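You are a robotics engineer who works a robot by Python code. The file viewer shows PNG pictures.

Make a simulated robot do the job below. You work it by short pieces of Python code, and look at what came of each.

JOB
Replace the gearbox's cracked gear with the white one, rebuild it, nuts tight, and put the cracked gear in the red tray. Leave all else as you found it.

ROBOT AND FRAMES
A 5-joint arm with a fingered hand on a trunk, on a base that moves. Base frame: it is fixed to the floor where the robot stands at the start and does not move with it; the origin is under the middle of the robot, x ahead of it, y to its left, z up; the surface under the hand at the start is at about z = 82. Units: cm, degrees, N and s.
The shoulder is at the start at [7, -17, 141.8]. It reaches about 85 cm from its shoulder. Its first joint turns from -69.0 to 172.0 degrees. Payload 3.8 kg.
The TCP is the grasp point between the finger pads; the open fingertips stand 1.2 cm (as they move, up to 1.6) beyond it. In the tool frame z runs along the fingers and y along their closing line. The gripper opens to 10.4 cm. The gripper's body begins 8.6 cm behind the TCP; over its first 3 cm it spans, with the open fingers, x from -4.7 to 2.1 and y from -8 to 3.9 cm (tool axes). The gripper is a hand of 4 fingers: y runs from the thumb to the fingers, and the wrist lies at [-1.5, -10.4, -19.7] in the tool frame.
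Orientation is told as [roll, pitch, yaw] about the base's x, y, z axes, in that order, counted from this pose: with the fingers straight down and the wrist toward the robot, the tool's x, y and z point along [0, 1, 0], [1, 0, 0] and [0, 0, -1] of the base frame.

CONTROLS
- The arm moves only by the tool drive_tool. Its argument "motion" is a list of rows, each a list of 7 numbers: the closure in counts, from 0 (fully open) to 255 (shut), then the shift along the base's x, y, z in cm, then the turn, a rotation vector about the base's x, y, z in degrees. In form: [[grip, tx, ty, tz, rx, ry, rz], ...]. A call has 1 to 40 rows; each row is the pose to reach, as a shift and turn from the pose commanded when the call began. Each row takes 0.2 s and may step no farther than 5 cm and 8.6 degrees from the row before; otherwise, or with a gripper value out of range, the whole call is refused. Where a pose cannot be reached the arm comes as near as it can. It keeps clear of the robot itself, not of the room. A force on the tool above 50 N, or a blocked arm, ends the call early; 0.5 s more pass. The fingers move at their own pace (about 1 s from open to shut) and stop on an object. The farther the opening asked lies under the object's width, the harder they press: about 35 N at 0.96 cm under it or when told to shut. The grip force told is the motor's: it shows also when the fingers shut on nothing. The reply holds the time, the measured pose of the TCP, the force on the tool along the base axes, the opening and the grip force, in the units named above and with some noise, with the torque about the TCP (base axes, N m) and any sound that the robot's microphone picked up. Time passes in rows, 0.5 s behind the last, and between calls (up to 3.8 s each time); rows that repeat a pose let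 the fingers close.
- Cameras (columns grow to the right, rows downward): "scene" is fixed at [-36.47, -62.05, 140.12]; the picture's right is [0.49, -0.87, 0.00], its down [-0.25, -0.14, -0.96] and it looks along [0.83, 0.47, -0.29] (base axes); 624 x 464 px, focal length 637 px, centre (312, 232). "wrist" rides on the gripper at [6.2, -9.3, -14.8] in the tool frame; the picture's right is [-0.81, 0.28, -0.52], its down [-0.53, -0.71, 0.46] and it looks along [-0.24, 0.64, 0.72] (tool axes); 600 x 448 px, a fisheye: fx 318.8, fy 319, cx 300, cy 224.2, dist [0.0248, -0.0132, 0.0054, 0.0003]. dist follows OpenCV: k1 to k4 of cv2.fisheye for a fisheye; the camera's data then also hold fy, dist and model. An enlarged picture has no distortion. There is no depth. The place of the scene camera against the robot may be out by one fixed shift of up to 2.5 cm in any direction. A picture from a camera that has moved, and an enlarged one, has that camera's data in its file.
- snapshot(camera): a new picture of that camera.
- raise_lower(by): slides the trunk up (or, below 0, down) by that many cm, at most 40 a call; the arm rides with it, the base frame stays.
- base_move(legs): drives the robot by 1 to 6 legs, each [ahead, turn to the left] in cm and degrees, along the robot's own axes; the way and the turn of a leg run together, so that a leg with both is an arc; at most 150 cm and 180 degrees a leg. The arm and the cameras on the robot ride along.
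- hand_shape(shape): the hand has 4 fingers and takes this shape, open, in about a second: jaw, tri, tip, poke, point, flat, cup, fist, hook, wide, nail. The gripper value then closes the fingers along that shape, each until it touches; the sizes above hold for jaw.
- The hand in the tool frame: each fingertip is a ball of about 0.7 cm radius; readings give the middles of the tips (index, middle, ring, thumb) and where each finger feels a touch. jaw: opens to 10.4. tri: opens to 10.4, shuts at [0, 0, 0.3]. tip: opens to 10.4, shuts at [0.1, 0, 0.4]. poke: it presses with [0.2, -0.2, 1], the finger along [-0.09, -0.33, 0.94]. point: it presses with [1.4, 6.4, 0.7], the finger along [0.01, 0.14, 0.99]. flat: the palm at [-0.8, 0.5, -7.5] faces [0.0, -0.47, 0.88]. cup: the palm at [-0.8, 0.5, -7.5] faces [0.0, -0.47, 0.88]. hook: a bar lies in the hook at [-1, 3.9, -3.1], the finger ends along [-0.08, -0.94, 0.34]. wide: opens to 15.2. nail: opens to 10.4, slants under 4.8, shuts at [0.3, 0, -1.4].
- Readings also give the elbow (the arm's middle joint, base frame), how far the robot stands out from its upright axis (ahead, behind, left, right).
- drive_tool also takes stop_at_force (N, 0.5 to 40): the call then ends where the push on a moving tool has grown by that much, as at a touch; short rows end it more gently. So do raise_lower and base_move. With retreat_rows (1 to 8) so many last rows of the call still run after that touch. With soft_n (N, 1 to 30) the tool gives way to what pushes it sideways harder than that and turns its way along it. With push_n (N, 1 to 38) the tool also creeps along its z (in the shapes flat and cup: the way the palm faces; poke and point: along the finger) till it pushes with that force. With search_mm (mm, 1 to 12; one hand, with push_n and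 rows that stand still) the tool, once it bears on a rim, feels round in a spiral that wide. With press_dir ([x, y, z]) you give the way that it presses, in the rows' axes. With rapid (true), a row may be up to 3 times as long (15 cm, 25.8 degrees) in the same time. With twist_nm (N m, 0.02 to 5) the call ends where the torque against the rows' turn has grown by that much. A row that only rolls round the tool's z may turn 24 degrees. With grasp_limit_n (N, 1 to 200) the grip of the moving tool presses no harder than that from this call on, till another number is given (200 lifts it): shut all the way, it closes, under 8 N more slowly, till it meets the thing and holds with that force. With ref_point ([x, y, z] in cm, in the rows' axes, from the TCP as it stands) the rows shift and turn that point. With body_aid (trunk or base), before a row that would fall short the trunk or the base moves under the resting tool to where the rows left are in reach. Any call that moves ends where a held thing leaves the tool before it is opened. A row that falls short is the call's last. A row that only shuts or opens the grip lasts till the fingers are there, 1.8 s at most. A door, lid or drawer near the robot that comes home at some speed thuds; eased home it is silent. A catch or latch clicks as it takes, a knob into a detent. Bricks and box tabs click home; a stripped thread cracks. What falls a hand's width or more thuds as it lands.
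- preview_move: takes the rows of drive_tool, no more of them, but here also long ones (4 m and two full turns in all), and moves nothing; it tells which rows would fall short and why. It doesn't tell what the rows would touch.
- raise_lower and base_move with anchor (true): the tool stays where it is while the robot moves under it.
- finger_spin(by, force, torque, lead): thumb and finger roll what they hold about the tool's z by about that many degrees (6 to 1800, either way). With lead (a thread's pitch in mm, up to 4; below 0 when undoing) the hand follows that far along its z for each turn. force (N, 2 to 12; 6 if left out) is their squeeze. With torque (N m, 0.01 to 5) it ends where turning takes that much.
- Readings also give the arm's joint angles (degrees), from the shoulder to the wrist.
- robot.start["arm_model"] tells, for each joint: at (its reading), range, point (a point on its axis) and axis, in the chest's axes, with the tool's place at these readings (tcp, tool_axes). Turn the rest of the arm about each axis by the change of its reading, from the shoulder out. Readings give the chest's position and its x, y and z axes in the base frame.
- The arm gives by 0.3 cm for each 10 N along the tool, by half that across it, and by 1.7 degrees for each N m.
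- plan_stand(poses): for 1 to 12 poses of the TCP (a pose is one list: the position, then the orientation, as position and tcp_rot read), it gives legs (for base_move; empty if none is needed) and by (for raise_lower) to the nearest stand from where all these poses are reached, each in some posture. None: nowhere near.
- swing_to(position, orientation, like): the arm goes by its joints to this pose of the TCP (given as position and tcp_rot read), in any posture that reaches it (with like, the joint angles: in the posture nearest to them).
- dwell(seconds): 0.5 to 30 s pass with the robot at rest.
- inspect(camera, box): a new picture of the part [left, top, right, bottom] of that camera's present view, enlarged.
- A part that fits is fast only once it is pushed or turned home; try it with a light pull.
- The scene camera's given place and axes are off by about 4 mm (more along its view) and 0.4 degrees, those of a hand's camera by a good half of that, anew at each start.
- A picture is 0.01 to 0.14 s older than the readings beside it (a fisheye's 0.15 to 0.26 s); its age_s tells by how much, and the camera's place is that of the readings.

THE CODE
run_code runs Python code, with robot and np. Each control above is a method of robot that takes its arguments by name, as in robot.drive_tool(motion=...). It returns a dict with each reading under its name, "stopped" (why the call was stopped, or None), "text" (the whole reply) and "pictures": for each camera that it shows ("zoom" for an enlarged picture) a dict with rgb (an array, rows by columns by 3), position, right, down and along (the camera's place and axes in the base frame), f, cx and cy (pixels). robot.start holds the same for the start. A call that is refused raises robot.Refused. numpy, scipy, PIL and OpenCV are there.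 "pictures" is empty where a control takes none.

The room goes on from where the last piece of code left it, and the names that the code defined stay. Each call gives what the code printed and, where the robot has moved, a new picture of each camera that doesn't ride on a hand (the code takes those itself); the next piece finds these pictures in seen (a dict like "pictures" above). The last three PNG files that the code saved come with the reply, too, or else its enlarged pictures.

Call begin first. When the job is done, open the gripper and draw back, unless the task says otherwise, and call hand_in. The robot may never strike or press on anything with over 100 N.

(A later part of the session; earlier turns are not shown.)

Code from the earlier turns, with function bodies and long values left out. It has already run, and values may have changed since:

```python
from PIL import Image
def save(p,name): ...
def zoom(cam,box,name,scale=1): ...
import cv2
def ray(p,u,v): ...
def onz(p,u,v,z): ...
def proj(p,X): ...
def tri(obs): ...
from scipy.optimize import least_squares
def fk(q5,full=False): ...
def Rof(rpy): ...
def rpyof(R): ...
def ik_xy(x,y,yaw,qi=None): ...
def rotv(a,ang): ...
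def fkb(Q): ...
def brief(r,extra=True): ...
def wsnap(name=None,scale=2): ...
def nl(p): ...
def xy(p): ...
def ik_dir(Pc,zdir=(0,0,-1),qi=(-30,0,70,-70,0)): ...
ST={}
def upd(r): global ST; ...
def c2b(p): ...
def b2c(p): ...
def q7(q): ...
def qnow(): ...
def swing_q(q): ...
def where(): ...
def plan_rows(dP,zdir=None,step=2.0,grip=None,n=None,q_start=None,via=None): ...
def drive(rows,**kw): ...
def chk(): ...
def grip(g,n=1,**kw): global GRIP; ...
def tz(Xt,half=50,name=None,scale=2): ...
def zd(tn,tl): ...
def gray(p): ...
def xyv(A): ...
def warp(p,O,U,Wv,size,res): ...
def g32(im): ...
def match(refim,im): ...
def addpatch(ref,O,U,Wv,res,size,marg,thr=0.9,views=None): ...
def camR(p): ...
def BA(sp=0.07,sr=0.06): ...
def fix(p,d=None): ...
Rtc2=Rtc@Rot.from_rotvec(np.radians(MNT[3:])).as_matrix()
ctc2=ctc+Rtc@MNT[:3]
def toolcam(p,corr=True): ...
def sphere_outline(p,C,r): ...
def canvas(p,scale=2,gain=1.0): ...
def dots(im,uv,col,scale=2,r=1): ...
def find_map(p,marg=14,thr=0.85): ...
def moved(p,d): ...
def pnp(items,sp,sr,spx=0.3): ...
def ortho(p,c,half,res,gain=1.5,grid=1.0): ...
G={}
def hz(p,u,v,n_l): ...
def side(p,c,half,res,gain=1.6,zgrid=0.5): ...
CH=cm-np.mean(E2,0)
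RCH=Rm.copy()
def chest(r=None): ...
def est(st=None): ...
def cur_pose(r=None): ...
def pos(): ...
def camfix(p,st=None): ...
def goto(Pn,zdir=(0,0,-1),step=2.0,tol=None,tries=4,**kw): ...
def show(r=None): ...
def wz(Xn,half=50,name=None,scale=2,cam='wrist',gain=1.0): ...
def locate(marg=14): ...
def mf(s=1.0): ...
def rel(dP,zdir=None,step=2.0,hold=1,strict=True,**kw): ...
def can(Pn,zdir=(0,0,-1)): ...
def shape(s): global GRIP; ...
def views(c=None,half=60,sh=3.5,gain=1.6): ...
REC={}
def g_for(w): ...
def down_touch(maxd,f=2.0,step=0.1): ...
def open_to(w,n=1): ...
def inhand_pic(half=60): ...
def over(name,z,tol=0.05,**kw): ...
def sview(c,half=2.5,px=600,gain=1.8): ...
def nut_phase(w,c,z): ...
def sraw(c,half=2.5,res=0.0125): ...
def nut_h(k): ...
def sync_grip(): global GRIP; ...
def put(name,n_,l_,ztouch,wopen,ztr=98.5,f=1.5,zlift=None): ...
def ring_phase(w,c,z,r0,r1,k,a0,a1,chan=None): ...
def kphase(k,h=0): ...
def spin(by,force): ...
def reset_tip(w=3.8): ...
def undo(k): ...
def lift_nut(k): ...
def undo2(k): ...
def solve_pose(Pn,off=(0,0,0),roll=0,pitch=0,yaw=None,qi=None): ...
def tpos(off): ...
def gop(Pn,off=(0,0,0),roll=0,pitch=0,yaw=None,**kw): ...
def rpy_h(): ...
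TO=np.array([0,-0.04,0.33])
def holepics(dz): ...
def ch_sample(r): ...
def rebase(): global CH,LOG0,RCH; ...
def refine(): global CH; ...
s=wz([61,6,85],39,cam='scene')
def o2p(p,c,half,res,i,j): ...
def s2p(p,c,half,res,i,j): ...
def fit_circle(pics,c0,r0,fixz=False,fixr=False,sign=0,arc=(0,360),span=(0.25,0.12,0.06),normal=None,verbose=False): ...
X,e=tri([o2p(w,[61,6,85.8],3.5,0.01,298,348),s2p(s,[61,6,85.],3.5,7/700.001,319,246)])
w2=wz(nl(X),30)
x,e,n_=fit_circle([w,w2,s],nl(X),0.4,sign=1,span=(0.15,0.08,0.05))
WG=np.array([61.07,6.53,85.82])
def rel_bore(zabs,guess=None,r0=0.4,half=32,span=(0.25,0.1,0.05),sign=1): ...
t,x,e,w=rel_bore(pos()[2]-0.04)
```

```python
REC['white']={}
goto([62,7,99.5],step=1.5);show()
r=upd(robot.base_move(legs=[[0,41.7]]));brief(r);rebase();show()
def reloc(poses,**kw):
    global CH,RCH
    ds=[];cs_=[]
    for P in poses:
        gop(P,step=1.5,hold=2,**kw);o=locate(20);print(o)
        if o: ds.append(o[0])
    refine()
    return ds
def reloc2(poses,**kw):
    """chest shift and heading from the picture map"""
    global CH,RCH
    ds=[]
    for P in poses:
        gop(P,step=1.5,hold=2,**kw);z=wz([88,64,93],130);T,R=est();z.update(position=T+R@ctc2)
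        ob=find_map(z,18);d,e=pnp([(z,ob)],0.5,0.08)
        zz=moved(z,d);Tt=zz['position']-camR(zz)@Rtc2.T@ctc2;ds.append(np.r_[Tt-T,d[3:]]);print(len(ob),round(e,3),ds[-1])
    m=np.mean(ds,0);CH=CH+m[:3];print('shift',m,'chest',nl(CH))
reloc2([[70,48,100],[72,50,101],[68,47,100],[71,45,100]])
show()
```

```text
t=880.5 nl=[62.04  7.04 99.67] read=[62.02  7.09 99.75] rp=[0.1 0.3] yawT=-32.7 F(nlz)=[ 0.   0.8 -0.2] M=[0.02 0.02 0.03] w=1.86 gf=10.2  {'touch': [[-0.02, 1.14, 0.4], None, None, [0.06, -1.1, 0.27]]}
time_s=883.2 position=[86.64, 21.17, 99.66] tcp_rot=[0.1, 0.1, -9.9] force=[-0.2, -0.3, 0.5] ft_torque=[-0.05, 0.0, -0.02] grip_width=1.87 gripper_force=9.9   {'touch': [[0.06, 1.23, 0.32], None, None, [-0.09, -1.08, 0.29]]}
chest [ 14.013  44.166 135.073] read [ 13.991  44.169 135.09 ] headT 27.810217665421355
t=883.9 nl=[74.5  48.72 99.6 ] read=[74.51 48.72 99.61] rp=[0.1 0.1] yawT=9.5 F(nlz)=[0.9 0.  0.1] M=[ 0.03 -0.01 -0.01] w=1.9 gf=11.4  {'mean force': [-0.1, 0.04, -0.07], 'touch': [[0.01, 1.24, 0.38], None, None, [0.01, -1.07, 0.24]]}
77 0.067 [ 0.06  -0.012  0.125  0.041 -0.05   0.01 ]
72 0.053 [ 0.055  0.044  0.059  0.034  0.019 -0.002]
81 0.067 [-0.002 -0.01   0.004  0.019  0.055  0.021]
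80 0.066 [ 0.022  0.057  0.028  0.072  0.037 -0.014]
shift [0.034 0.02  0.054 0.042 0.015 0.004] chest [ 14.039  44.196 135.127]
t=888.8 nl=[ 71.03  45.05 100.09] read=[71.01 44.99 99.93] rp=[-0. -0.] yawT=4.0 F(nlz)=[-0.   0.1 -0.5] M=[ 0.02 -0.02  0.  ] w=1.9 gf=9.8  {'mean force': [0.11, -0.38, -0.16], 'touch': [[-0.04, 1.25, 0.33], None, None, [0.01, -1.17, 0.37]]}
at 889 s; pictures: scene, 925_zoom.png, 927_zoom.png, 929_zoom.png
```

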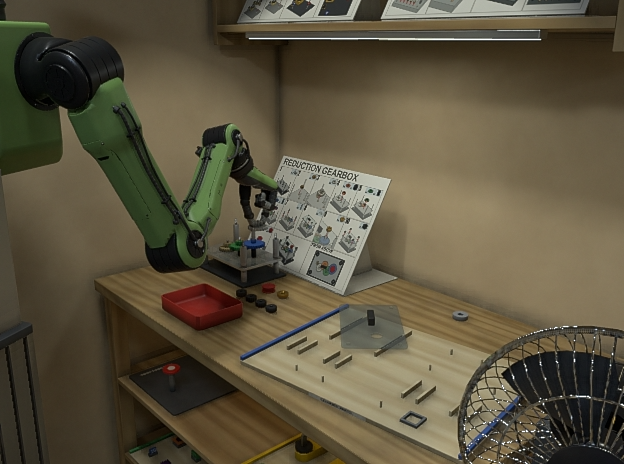

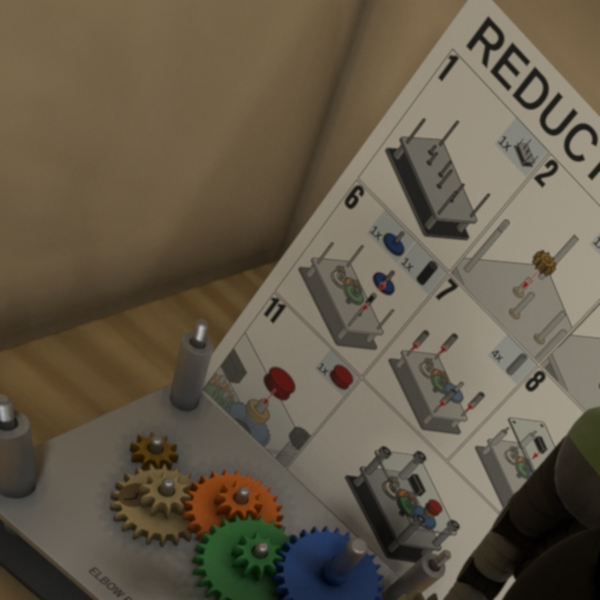

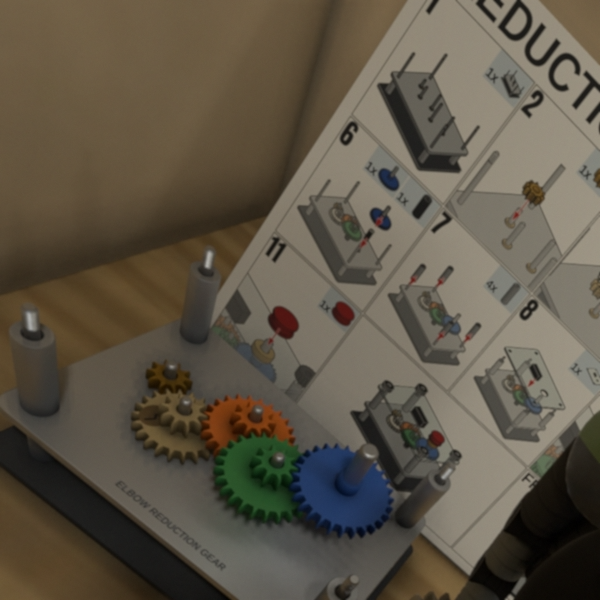

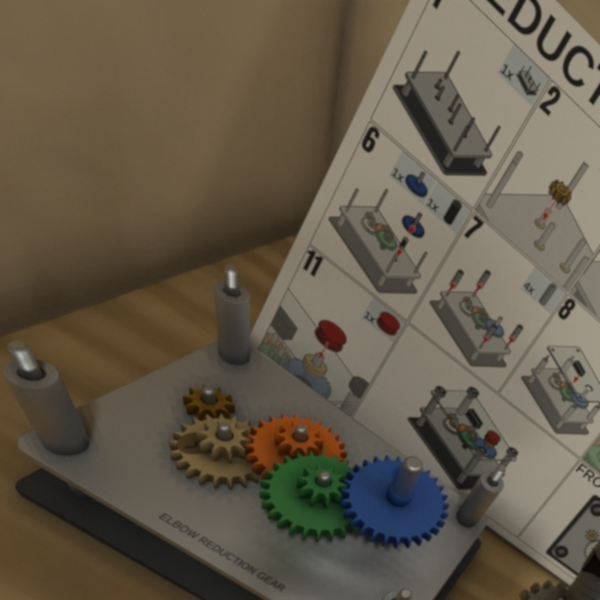

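```python
put('white',73.5,32.5,84.05,3.6,ztr=97,f=1.8,zlift=99)
def located(Xn,half):
    """zoom with the camera pose fixed from the map"""
    z=wz([86,62,91],140);T,R=est();z.update(position=T+R@ctc2);ob=find_map(z,16)
    d,e=pnp([(z,ob)],0.1,0.08)
    out=[]
    for X,h in zip(Xn,half):
        w=wz(X,h);w.update(position=T+R@ctc2);out.append(moved(w,d))
    print(len(ob),round(e,3),d);return out
SV_=[]
for P,t in (([72,48,100],(0,0)),([78,56,100],(-10,0)),([68,54,99],(0,0)),([76,58,100],(0,-8))):
    goto(P,zd(*t),hold=2);SV_.append(located([[76,60,89.5]],[70])[0])
s=wz([76,61,89.5],25,cam='scene')
Image.fromarray(ortho(SV_[1],[76,60,89.3],8,0.0133,1.4)).save('a.png')
Image.fromarray(canvas(s,2,1.5)).save('b.png')
Image.fromarray(canvas(SV_[2],2,1.5)).save('c.png')
```

```text
t=895.0 nl=[73.59 32.42 84.07] read=[73.55 32.31 83.99] rp=[-0.4 -0.1] yawT=-12.8 F(nlz)=[ 0.4 -0.7 -0.3] M=[ 0.02 -0.06 -0.02] w=1.9 gf=10.0 STOP: stopped in row 10: the force on the tool changed by as much as was asked; the commanded pose now lies on the row's line, as far along as the tool got {'touch': [[0.0, 1.27, 0.33], None, None, [-0.04, -1.12, 0.34]], 'stopped in row 10': "the force on the tool changed by as much as was asked; the commanded pose now lies on the row's line, as far along as the tool got"}
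81 0.07 [ 0.051 -0.074 -0.001  0.082  0.026 -0.128]
52 0.131 [-0.008  0.011 -0.099  0.016 -0.004 -0.004]
52 0.068 [ 0.069 -0.027  0.015  0.016  0.002 -0.054]
23 0.183 [ 0.017 -0.019  0.102  0.045 -0.028  0.006]
at 908 s; pictures: scene, a.png, b.png, c.png
```

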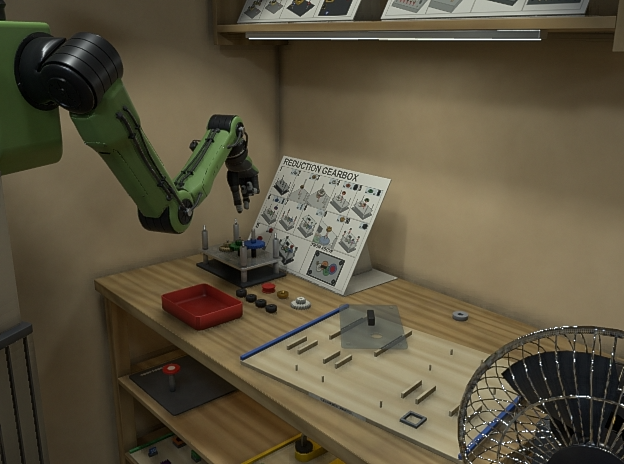

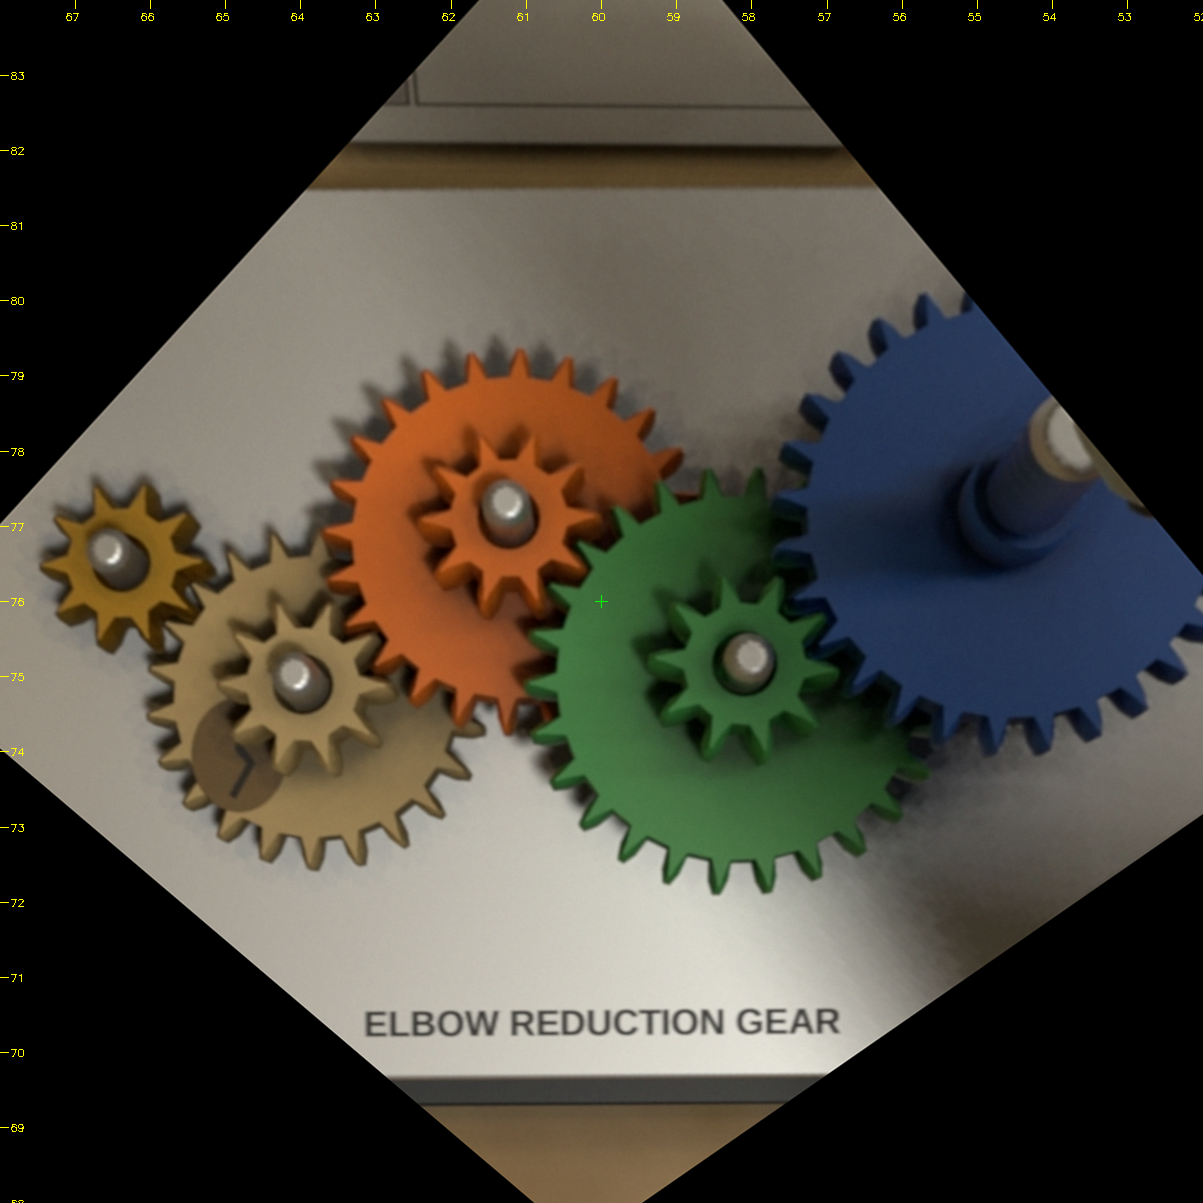

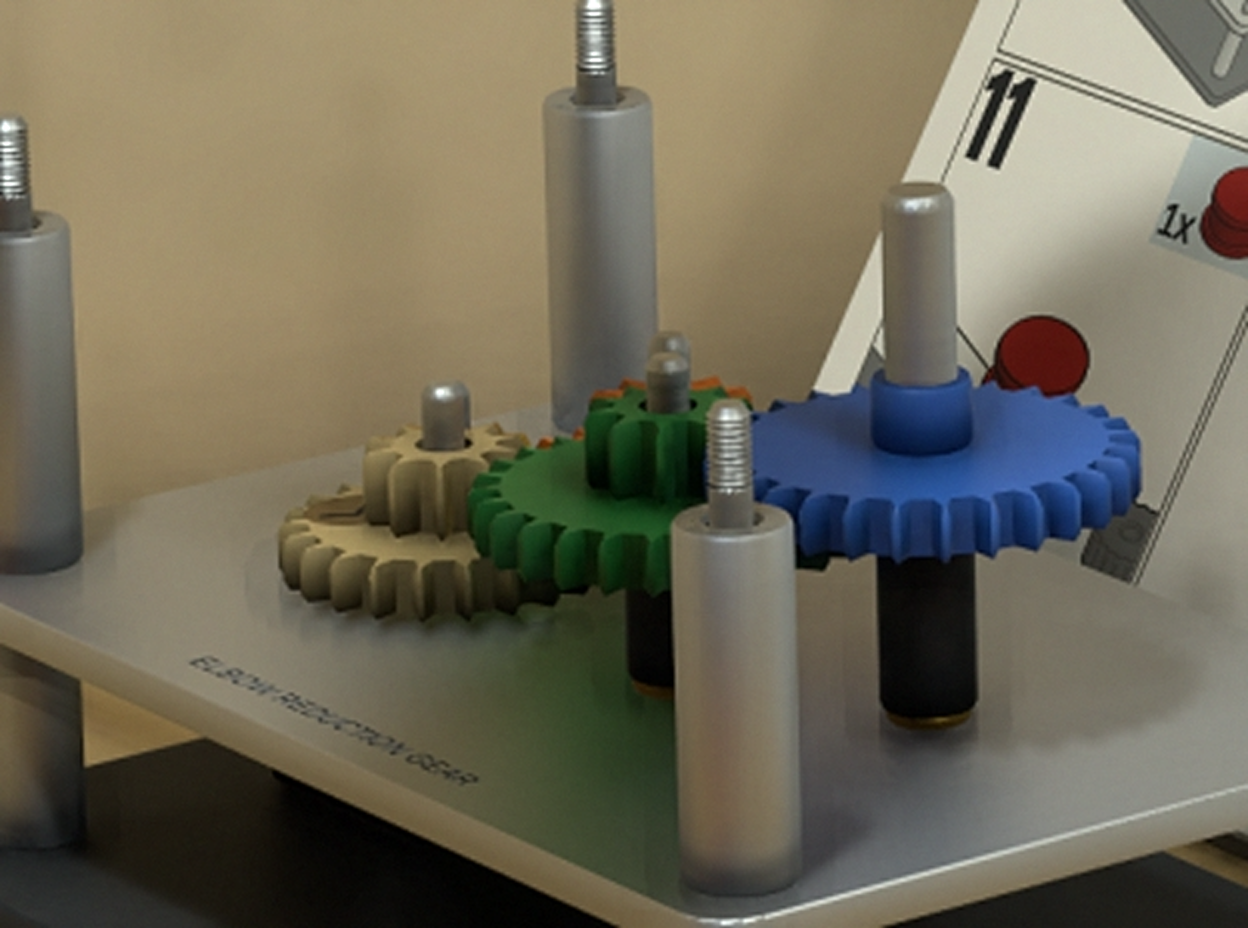

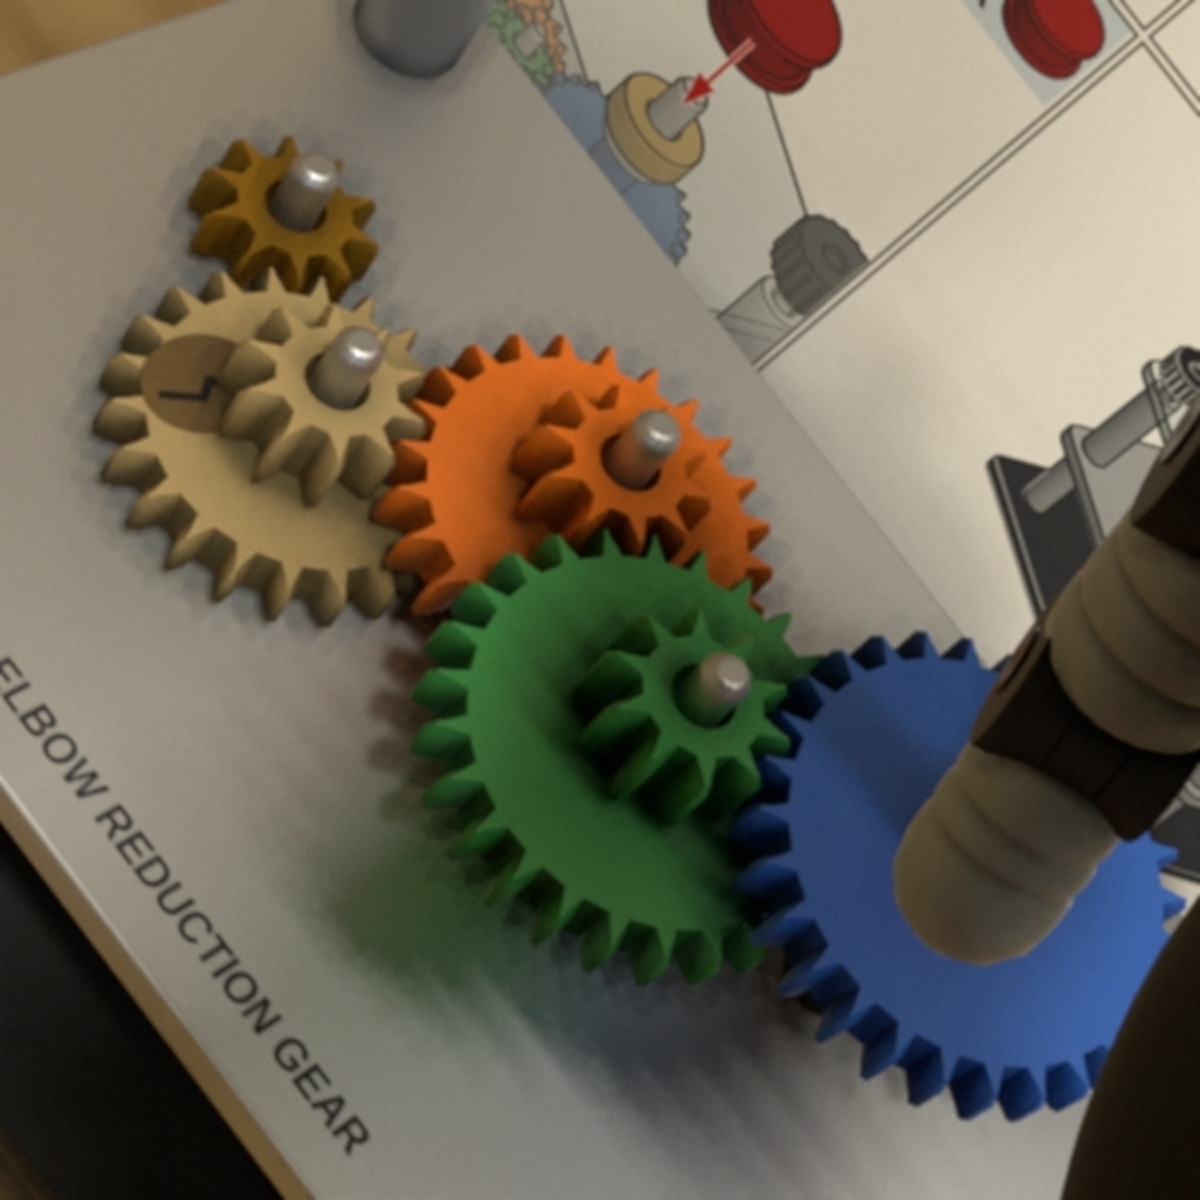

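```python
T=[]
for name,c in dict(tan=[74.9,63.93,89.3],orange=[77.05,61.25,90.2],green=[75.05,58.12,91.1]).items():
    x,e,n_=fit_circle(SV_[:3],c,0.4,sign=1,fixr=True,arc=(95,265),span=(0.15,0.08,0.04));print(name,x,e,n_);G[name]=x[:3]
    T.append(np.hstack([ortho(p,x[:3],1.3,0.01,1.5,0) for p in SV_]+[cv2.resize(side(s,x[:3],1.3,0.01,1.5),(260,260))]))
T=[cv2.resize(t,(1300,260)) for t in T]
Image.fromarray(np.vstack(T)).save('a.png')
s=wz([76.8,54.9,91],25,cam='scene');Image.fromarray(side(s,np.array([76.8,54.9,91]),4.5,0.01,1.5)).save('b.png')
```

```text
tan [74.909 63.973 89.259  0.4  ] 0.004938900644191446 216
orange [76.891 61.183 90.244  0.4  ] 0.005075251964737321 216
green [74.85  58.224 91.248  0.4  ] 0.004485709271516425 216
at 908 s; pictures: a.png, b.png
```

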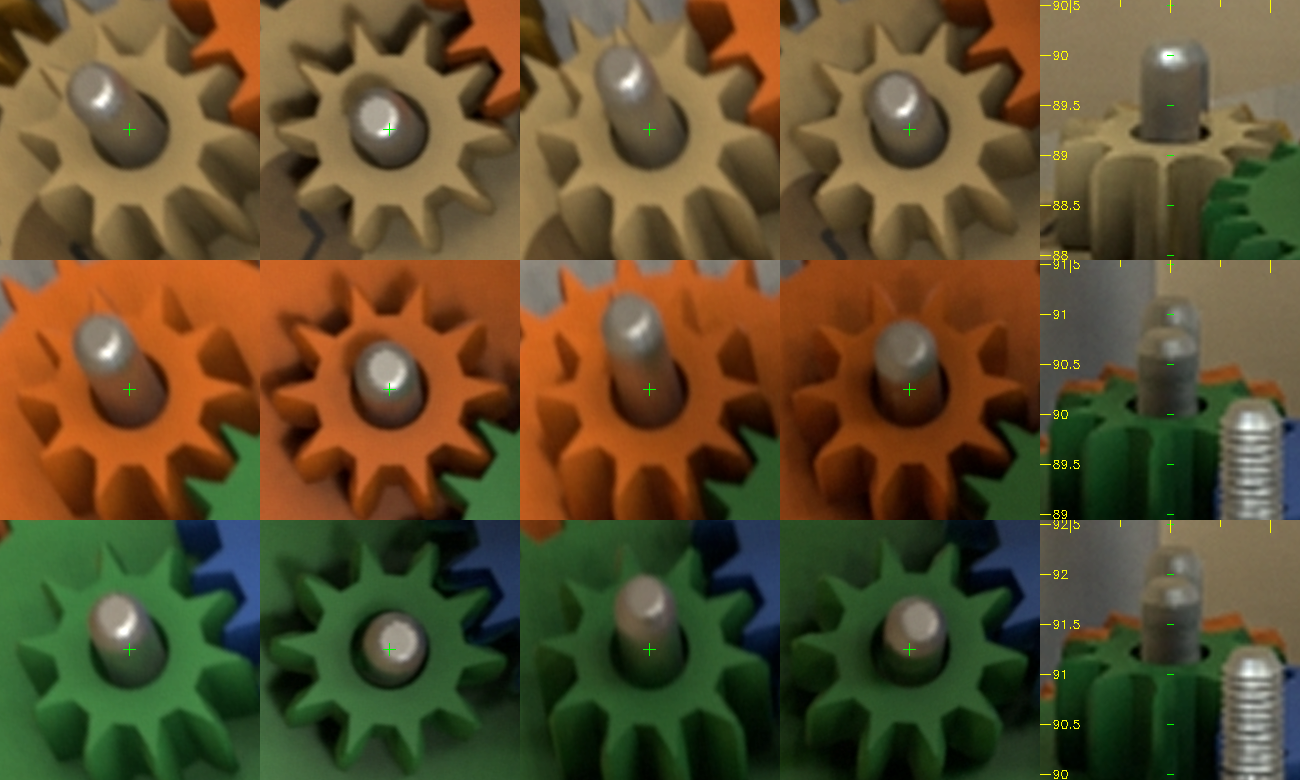

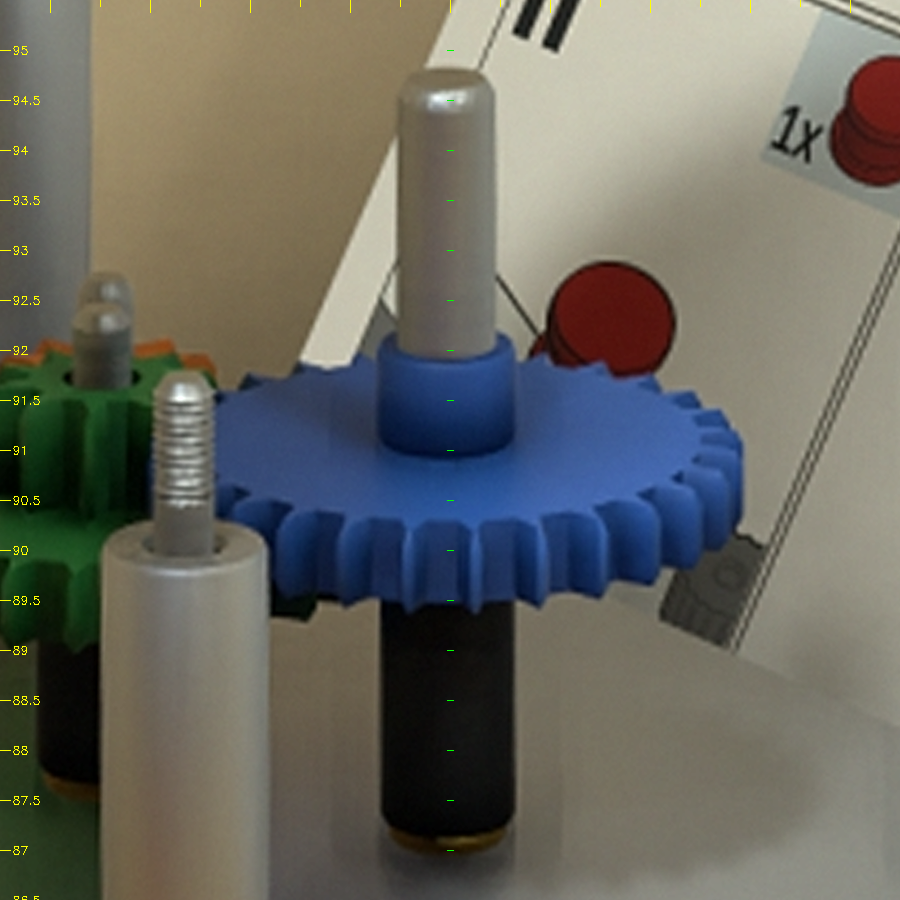

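```python
open_to(2.6,2);goto([76.8,54.9,99],tol=0.1,hold=2)
w=located([[76.8,54.92,94.72]],[25])[0]
x,e,n_=fit_circle([w],[76.8,54.92,94.72],0.36,fixz=True,span=(0.15,0.08,0.04));print(x,e)
Image.fromarray(ortho(w,x[:3],1.5,0.005,1.5)).save('b.png')
G['blue']=np.array([x[0],x[1],94.72])
over('blue',96.4,tol=0.05);over('blue',93.15,tol=0.05,step=0.5,stop_at_force=2.5);show()
views([*G['blue'][:2],93]);
```

```text
55 0.099 [ 0.034 -0.003  0.051  0.134 -0.042 -0.07 ]
[76.801 54.874 94.72   0.405] 0.01599592155493232
t=913.7 nl=[76.78 54.86 93.15] read=[76.87 54.77 93.22] rp=[ 0.  -0.2] yawT=20.2 F(nlz)=[0.3 0.5 0.4] M=[ 0.    0.02 -0.02] w=2.74 gf=0.0
at 914 s; pictures: scene, b.png, a.png
```

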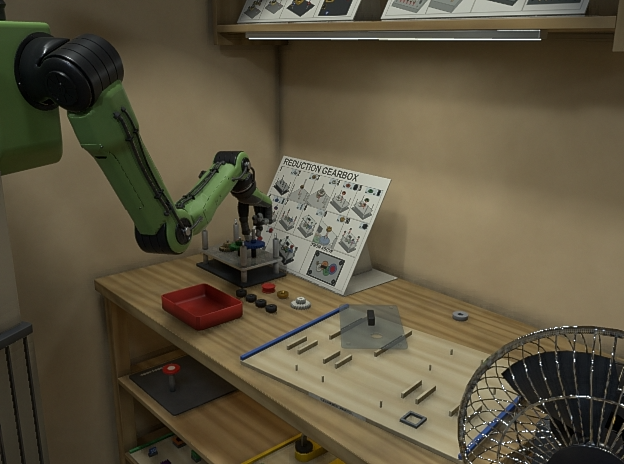

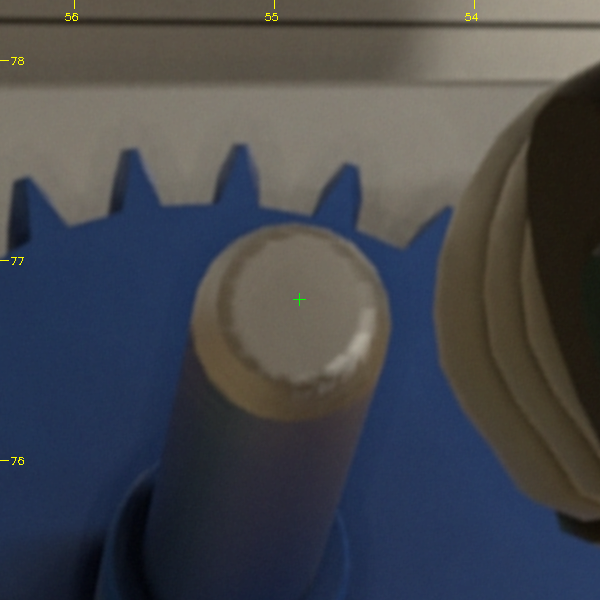

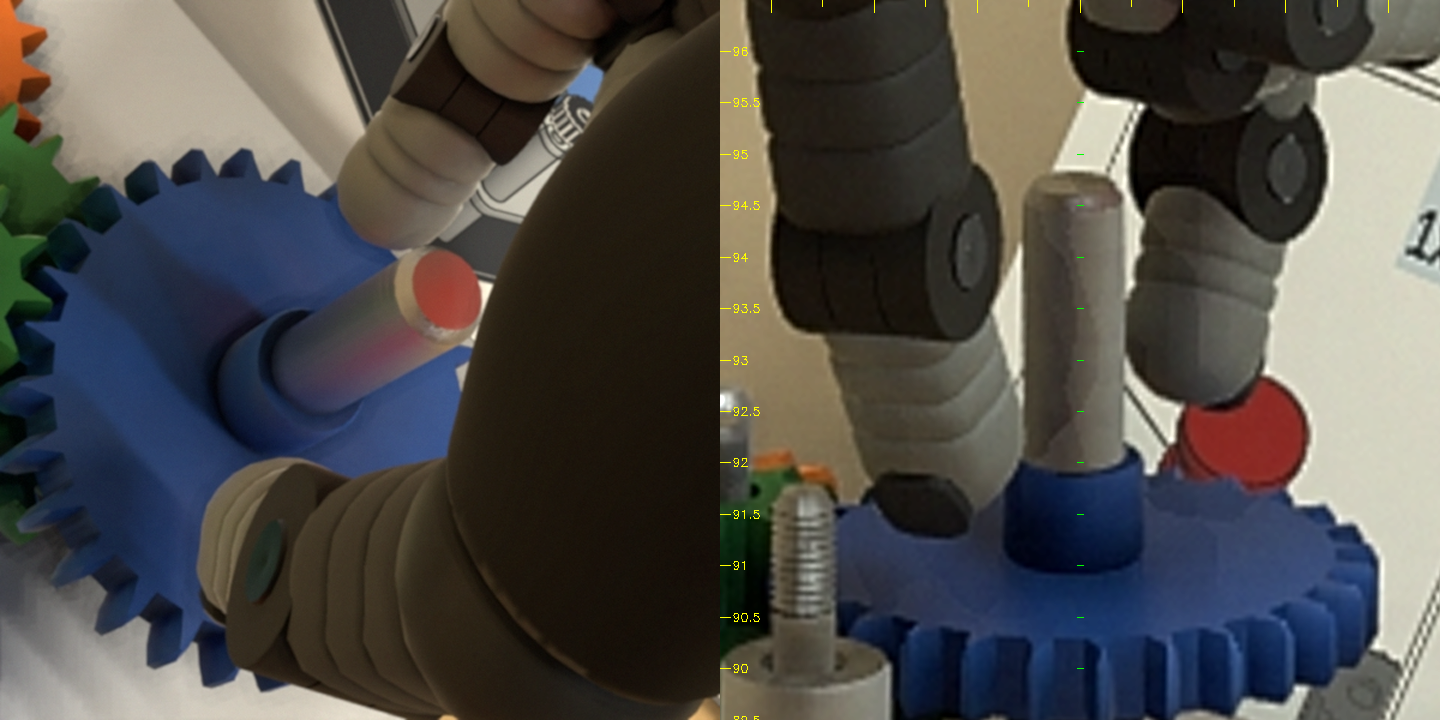

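```python
goto([76.76,54.93,93.15],tol=0.05)
r=grip(255,1,grasp_limit_n=12);show();print(mf(0.6),ST['fingertips'])
REC['blue']=dict(p=pos(),w=inhand_pic(70))
r=rel([0,0,1.2],step=0.12,hold=0,stop_at_force=4);show()
T=[sview([76.8,54.9,92],4.5)]
if not r.get('stopped'):
    r=rel([0,0,1.6],step=0.2,hold=1,stop_at_force=4);show();print(mf(0.6));T.append(sview([76.8,54.9,93],4.5))
    REC['blue']['held']=inhand_pic(70);REC['blue']['heldp']=pos();T.append(canvas(REC['blue']['held'],1,1.5))
Image.fromarray(np.hstack(T)).save('a.png')
```

```text
t=916.1 nl=[76.79 54.98 93.13] read=[76.82 54.88 93.08] rp=[ 0.1 -0.2] yawT=20.2 F(nlz)=[1.5 1.5 0.5] M=[ 0.01 -0.02 -0.02] w=0.58 gf=5.8  {'mean force': [0.62, 0.3, 0.19], 'touch': [[-0.1, 0.35, 0.4], None, None, [-0.08, -0.51, 0.22]]}
[1.3   0.915 0.43 ] [[0.12, 0.81, 0.34], [-0.85, -0.4, -5.69], [-2.48, -0.49, -6.46], [0.04, -1.19, 0.2]]
t=919.1 nl=[76.78 55.03 94.34] read=[76.77 55.05 94.4 ] rp=[ 0.1 -0.1] yawT=20.3 F(nlz)=[-0.2 -0.1  0.4] M=[-0.01 -0.03 -0.02] w=0.57 gf=5.5  {'touch': [[-0.11, 0.42, 0.42], None, None, [-0.05, -0.57, 0.36]]}
t=921.1 nl=[76.74 54.99 95.99] read=[76.81 54.95 96.01] rp=[ 0.  -0.2] yawT=20.2 F(nlz)=[0.6 0.2 0.3] M=[ 0.03 -0.01  0.01] w=0.57 gf=5.8  {'touch': [[-0.08, 0.33, 0.36], None, None, [-0.07, -0.59, 0.26]]}
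[ 0.136  0.366 -0.42 ]
at 922 s; pictures: scene, a.png
```

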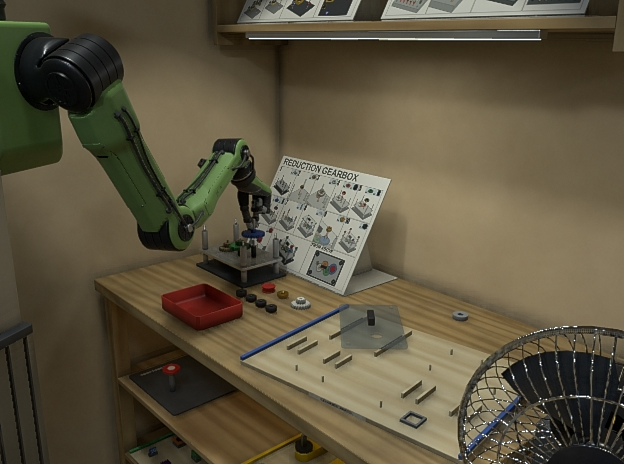

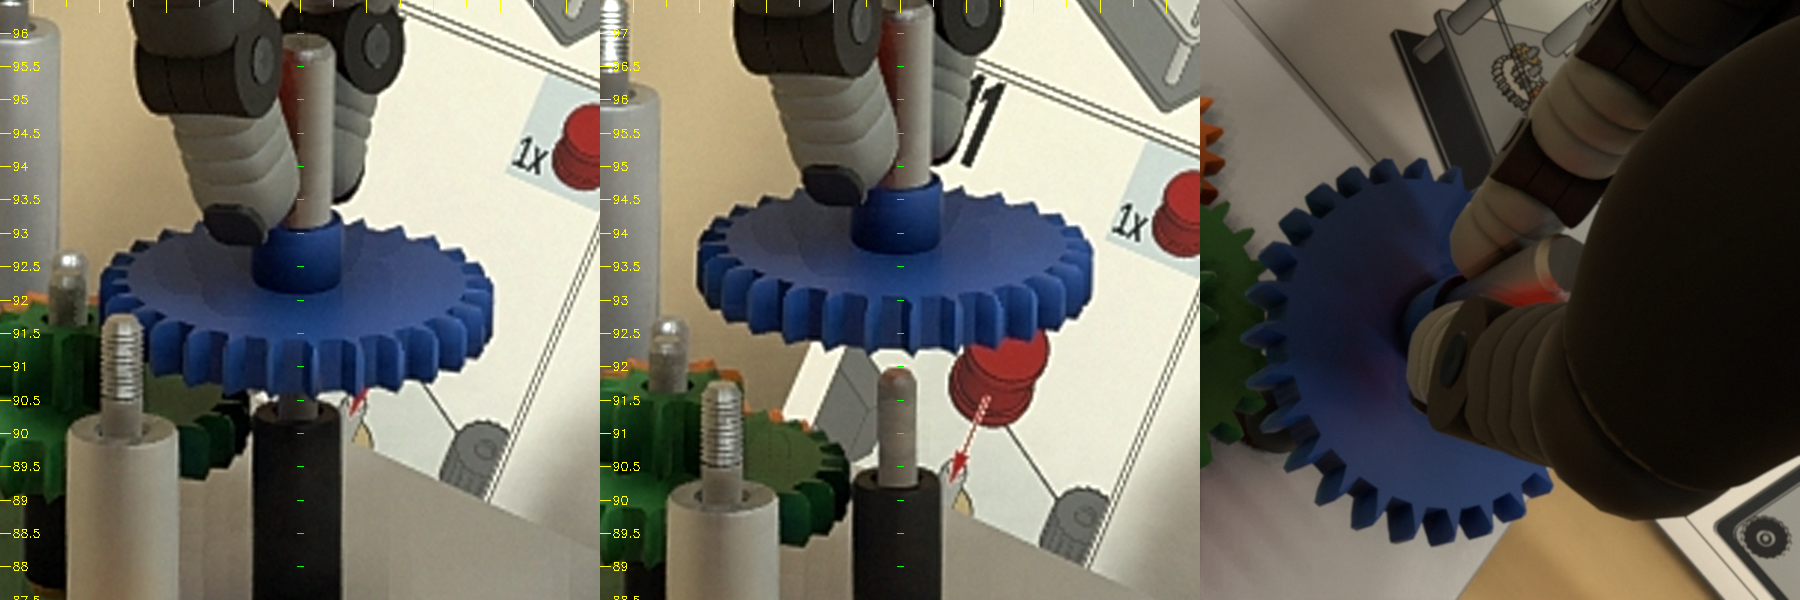

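```python
goto([76.8,54.9,98.5],step=1);goto([71,38,98.5],step=1.2);goto([66,28.5,90],step=1.0);show()
put('blue',65,27.3,84.9,2.6,ztr=88,f=1.8,zlift=90)
Image.fromarray(np.hstack([canvas(REC['blue']['putheld'],1,1.5),canvas(REC['blue']['putpic'],1,1.5),sview([65,27.3,84.5],4.5)])).save('a.png')
```

```text
t=929.6 nl=[65.99 28.44 89.98] read=[66.09 28.43 89.9 ] rp=[ 0.1 -0.1] yawT=-27.0 F(nlz)=[0.1 0.1 0. ] M=[ 0.02 -0.   -0.01] w=0.47 gf=5.5  {'touch': [[-0.07, 0.38, 0.35], None, None, [-0.06, -0.46, 0.3]]}
t=933.9 nl=[65.09 27.27 84.83] read=[65.13 27.27 84.85] rp=[ 0.  -0.2] yawT=-18.0 F(nlz)=[0.8 0.3 0.9] M=[ 0.03 -0.03  0.  ] w=0.46 gf=6.2 STOP: stopped in row 10: the force on the tool changed by as much as was asked; the commanded pose now lies on the row's line, as far along as the tool got {'touch': [[0.03, 0.32, 0.36], None, None, [-0.08, -0.57, 0.32]], 'stopped in row 10': "the force on the tool changed by as much as was asked; the commanded pose now lies on the row's line, as far along as the tool got"}
at 937 s; pictures: scene, a.png
```

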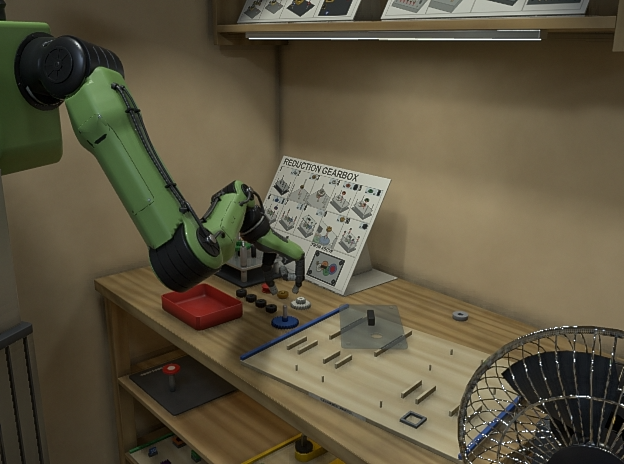

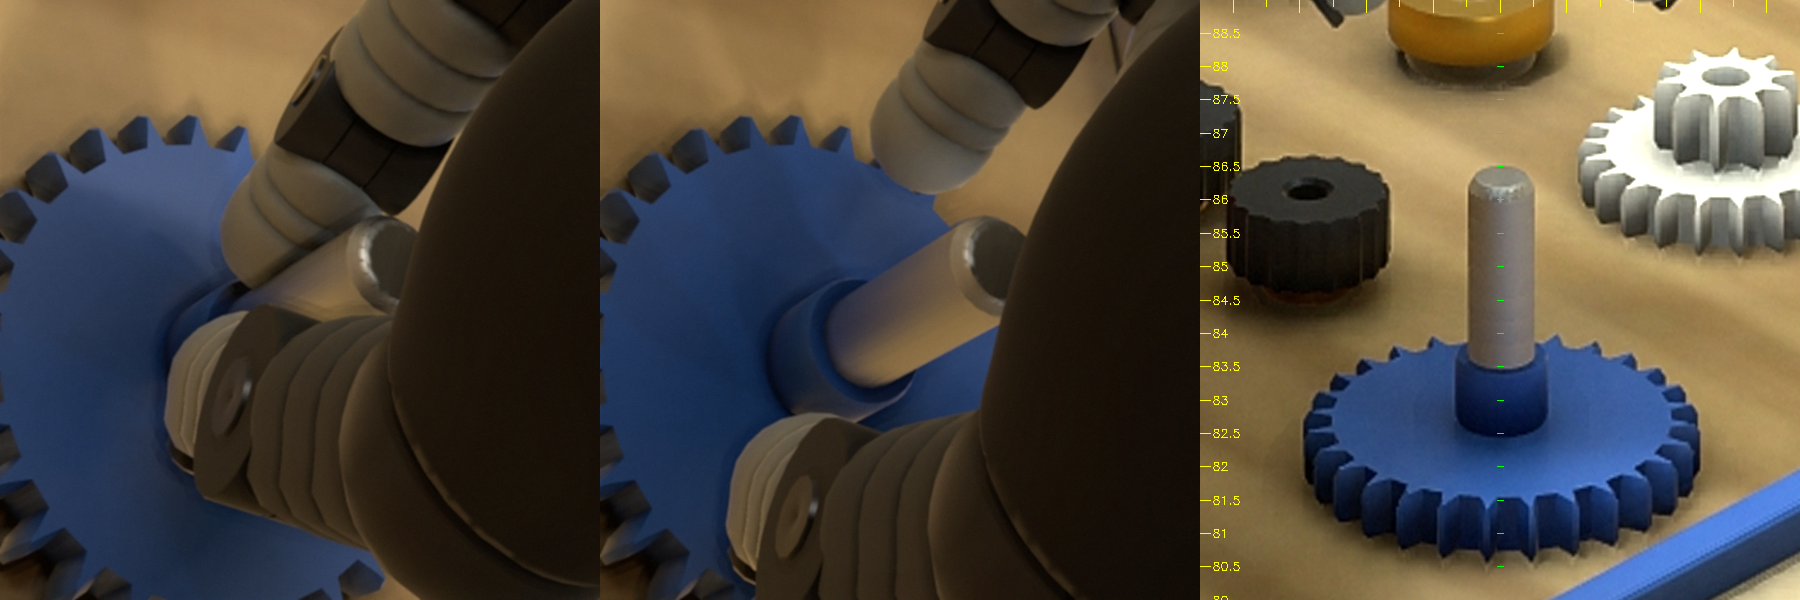

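```python
def pinion_phase(w,c):
    return ring_phase(w,c,c[2],0.82,0.98,10,-180,180)
def to_gear(c,roll,zsafe=97):
    """fingers around a pinion whose top centre is c"""
    gop([c[0],c[1],zsafe],TO,roll=roll,step=2)
    gop([c[0],c[1],c[2]+2.0],TO,roll=roll,tol=0.06,step=1.0,stop_at_force=3)
    r=gop([c[0],c[1],c[2]-0.27],TO,roll=roll,tol=0.05,step=0.25,stop_at_force=2.5);show();print(tpos(TO),rpy_h())
    return r
goto([70,36,97]);open_to(3.3,2);goto([73,50,98])
r=to_gear(G['green'],-3)
views(G['green'],sh=4.5);
```

```text
t=947.9 nl=[74.88 58.22 91.28] read=[74.79 58.24 91.23] rp=[ 3.1 -0. ] yawT=22.3 F(nlz)=[-0.1  0.2 -0.1] M=[0.02 0.02 0.  ] w=3.63 gf=0.0  
[74.833 58.217 90.952] [-3.06 -0.01 22.3 ]
at 948 s; pictures: scene, a.png
```

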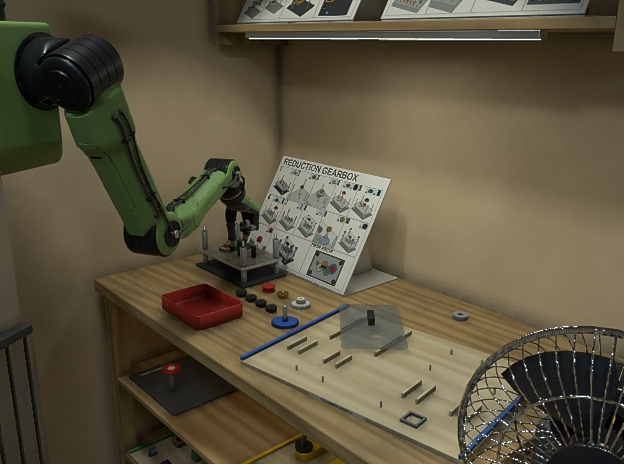

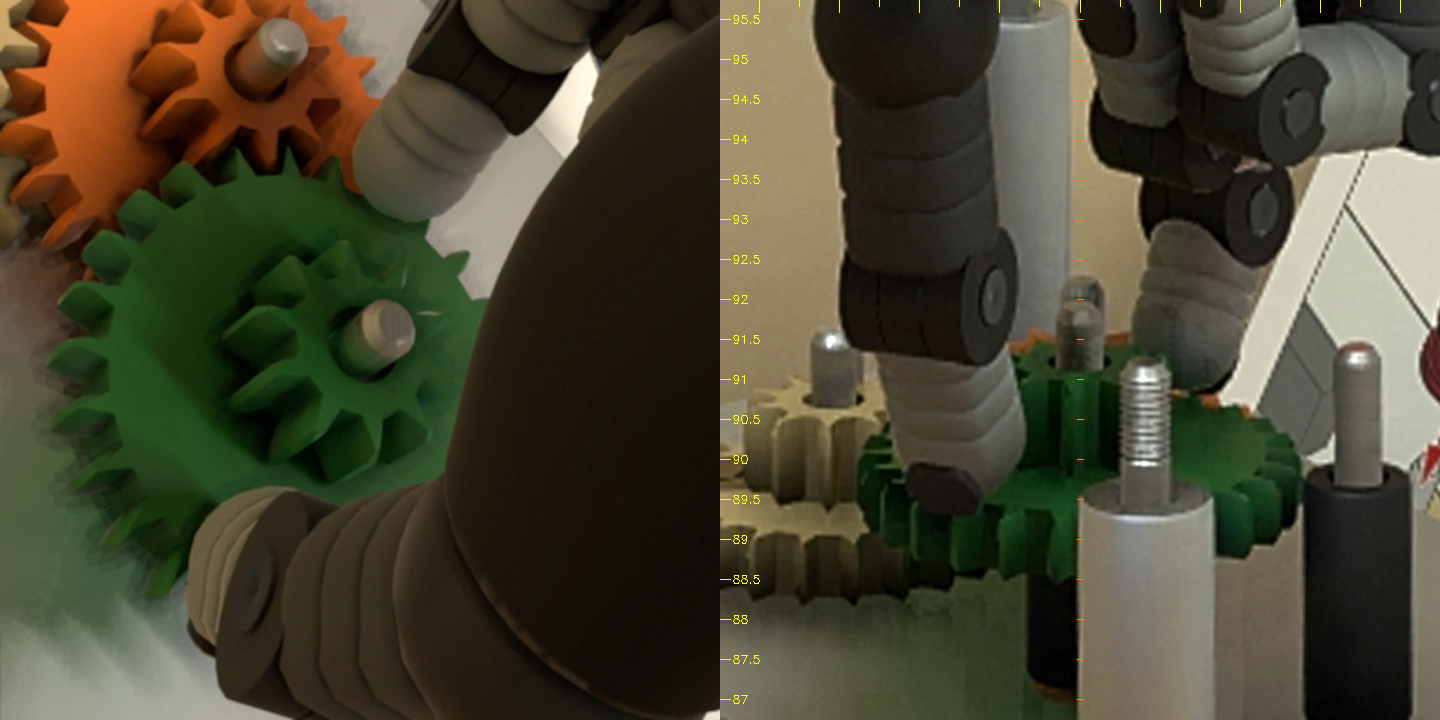

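```python
def pull_gear(name,roll):
    c=G[name]
    r=grip(255,1,grasp_limit_n=10);show();print(mf(0.6),ST['fingertips'])
    p=tpos(TO);REC[name]=dict(p=p,roll=roll,rpy=rpy_h(),w=inhand_pic(70));T=[canvas(REC[name]['w'],1,1.5)]
    r=gop(p+[0,0,1.4],TO,roll=roll,step=0.14,hold=0,stop_at_force=3.5);show()
    if not r.get('stopped'):
        r=gop(p+[0,0,3.4],TO,roll=roll,step=0.2,hold=1,stop_at_force=3.5);show();print(mf(0.6))
    REC[name]['held']=inhand_pic(70);REC[name]['heldp']=tpos(TO)
    T+=[canvas(REC[name]['held'],1,1.5),sview(c+[0,0,1],4.5)]
    Image.fromarray(np.hstack(T)).save('a.png');return r
r=pull_gear('green',-3)
```

```text
t=948.8 nl=[74.91 58.24 91.36] read=[74.81 58.2  91.38] rp=[ 3.1 -0. ] yawT=22.3 F(nlz)=[-0.1 -0.1  2.1] M=[-0.01 -0.   -0.02] w=2.05 gf=1.2  {'mean force': [-0.12, -0.05, 0.47], 'touch': [[0.0, 1.48, 0.89], None, None, [0.04, -1.46, 0.5]]}
[ 0.021 -0.268  0.42 ] [[0.07, 1.53, 0.36], [-0.97, -0.33, -4.99], [-2.46, -0.74, -5.8], [-0.04, -1.6, 0.28]]
t=952.2 nl=[74.92 58.25 92.72] read=[74.93 58.21 92.65] rp=[ 3.1 -0. ] yawT=22.3 F(nlz)=[-1.2 -0.6 -0.6] M=[-0.03 -0.04  0.  ] w=1.85 gf=4.3  {'touch': [[0.06, 1.11, 0.41], None, None, [0.33, -1.19, 0.32]]}
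t=954.6 nl=[74.83 58.23 94.6 ] read=[74.82 58.21 94.57] rp=[ 3.1 -0. ] yawT=22.3 F(nlz)=[-0.5  0.3 -0.1] M=[-0.02 -0.01  0.01] w=1.88 gf=4.5  {'touch': [[0.08, 1.13, 0.37], None, None, [0.31, -1.1, 0.35]]}
[ 0.114  0.157 -0.07 ]
at 955 s; pictures: scene, a.png
```

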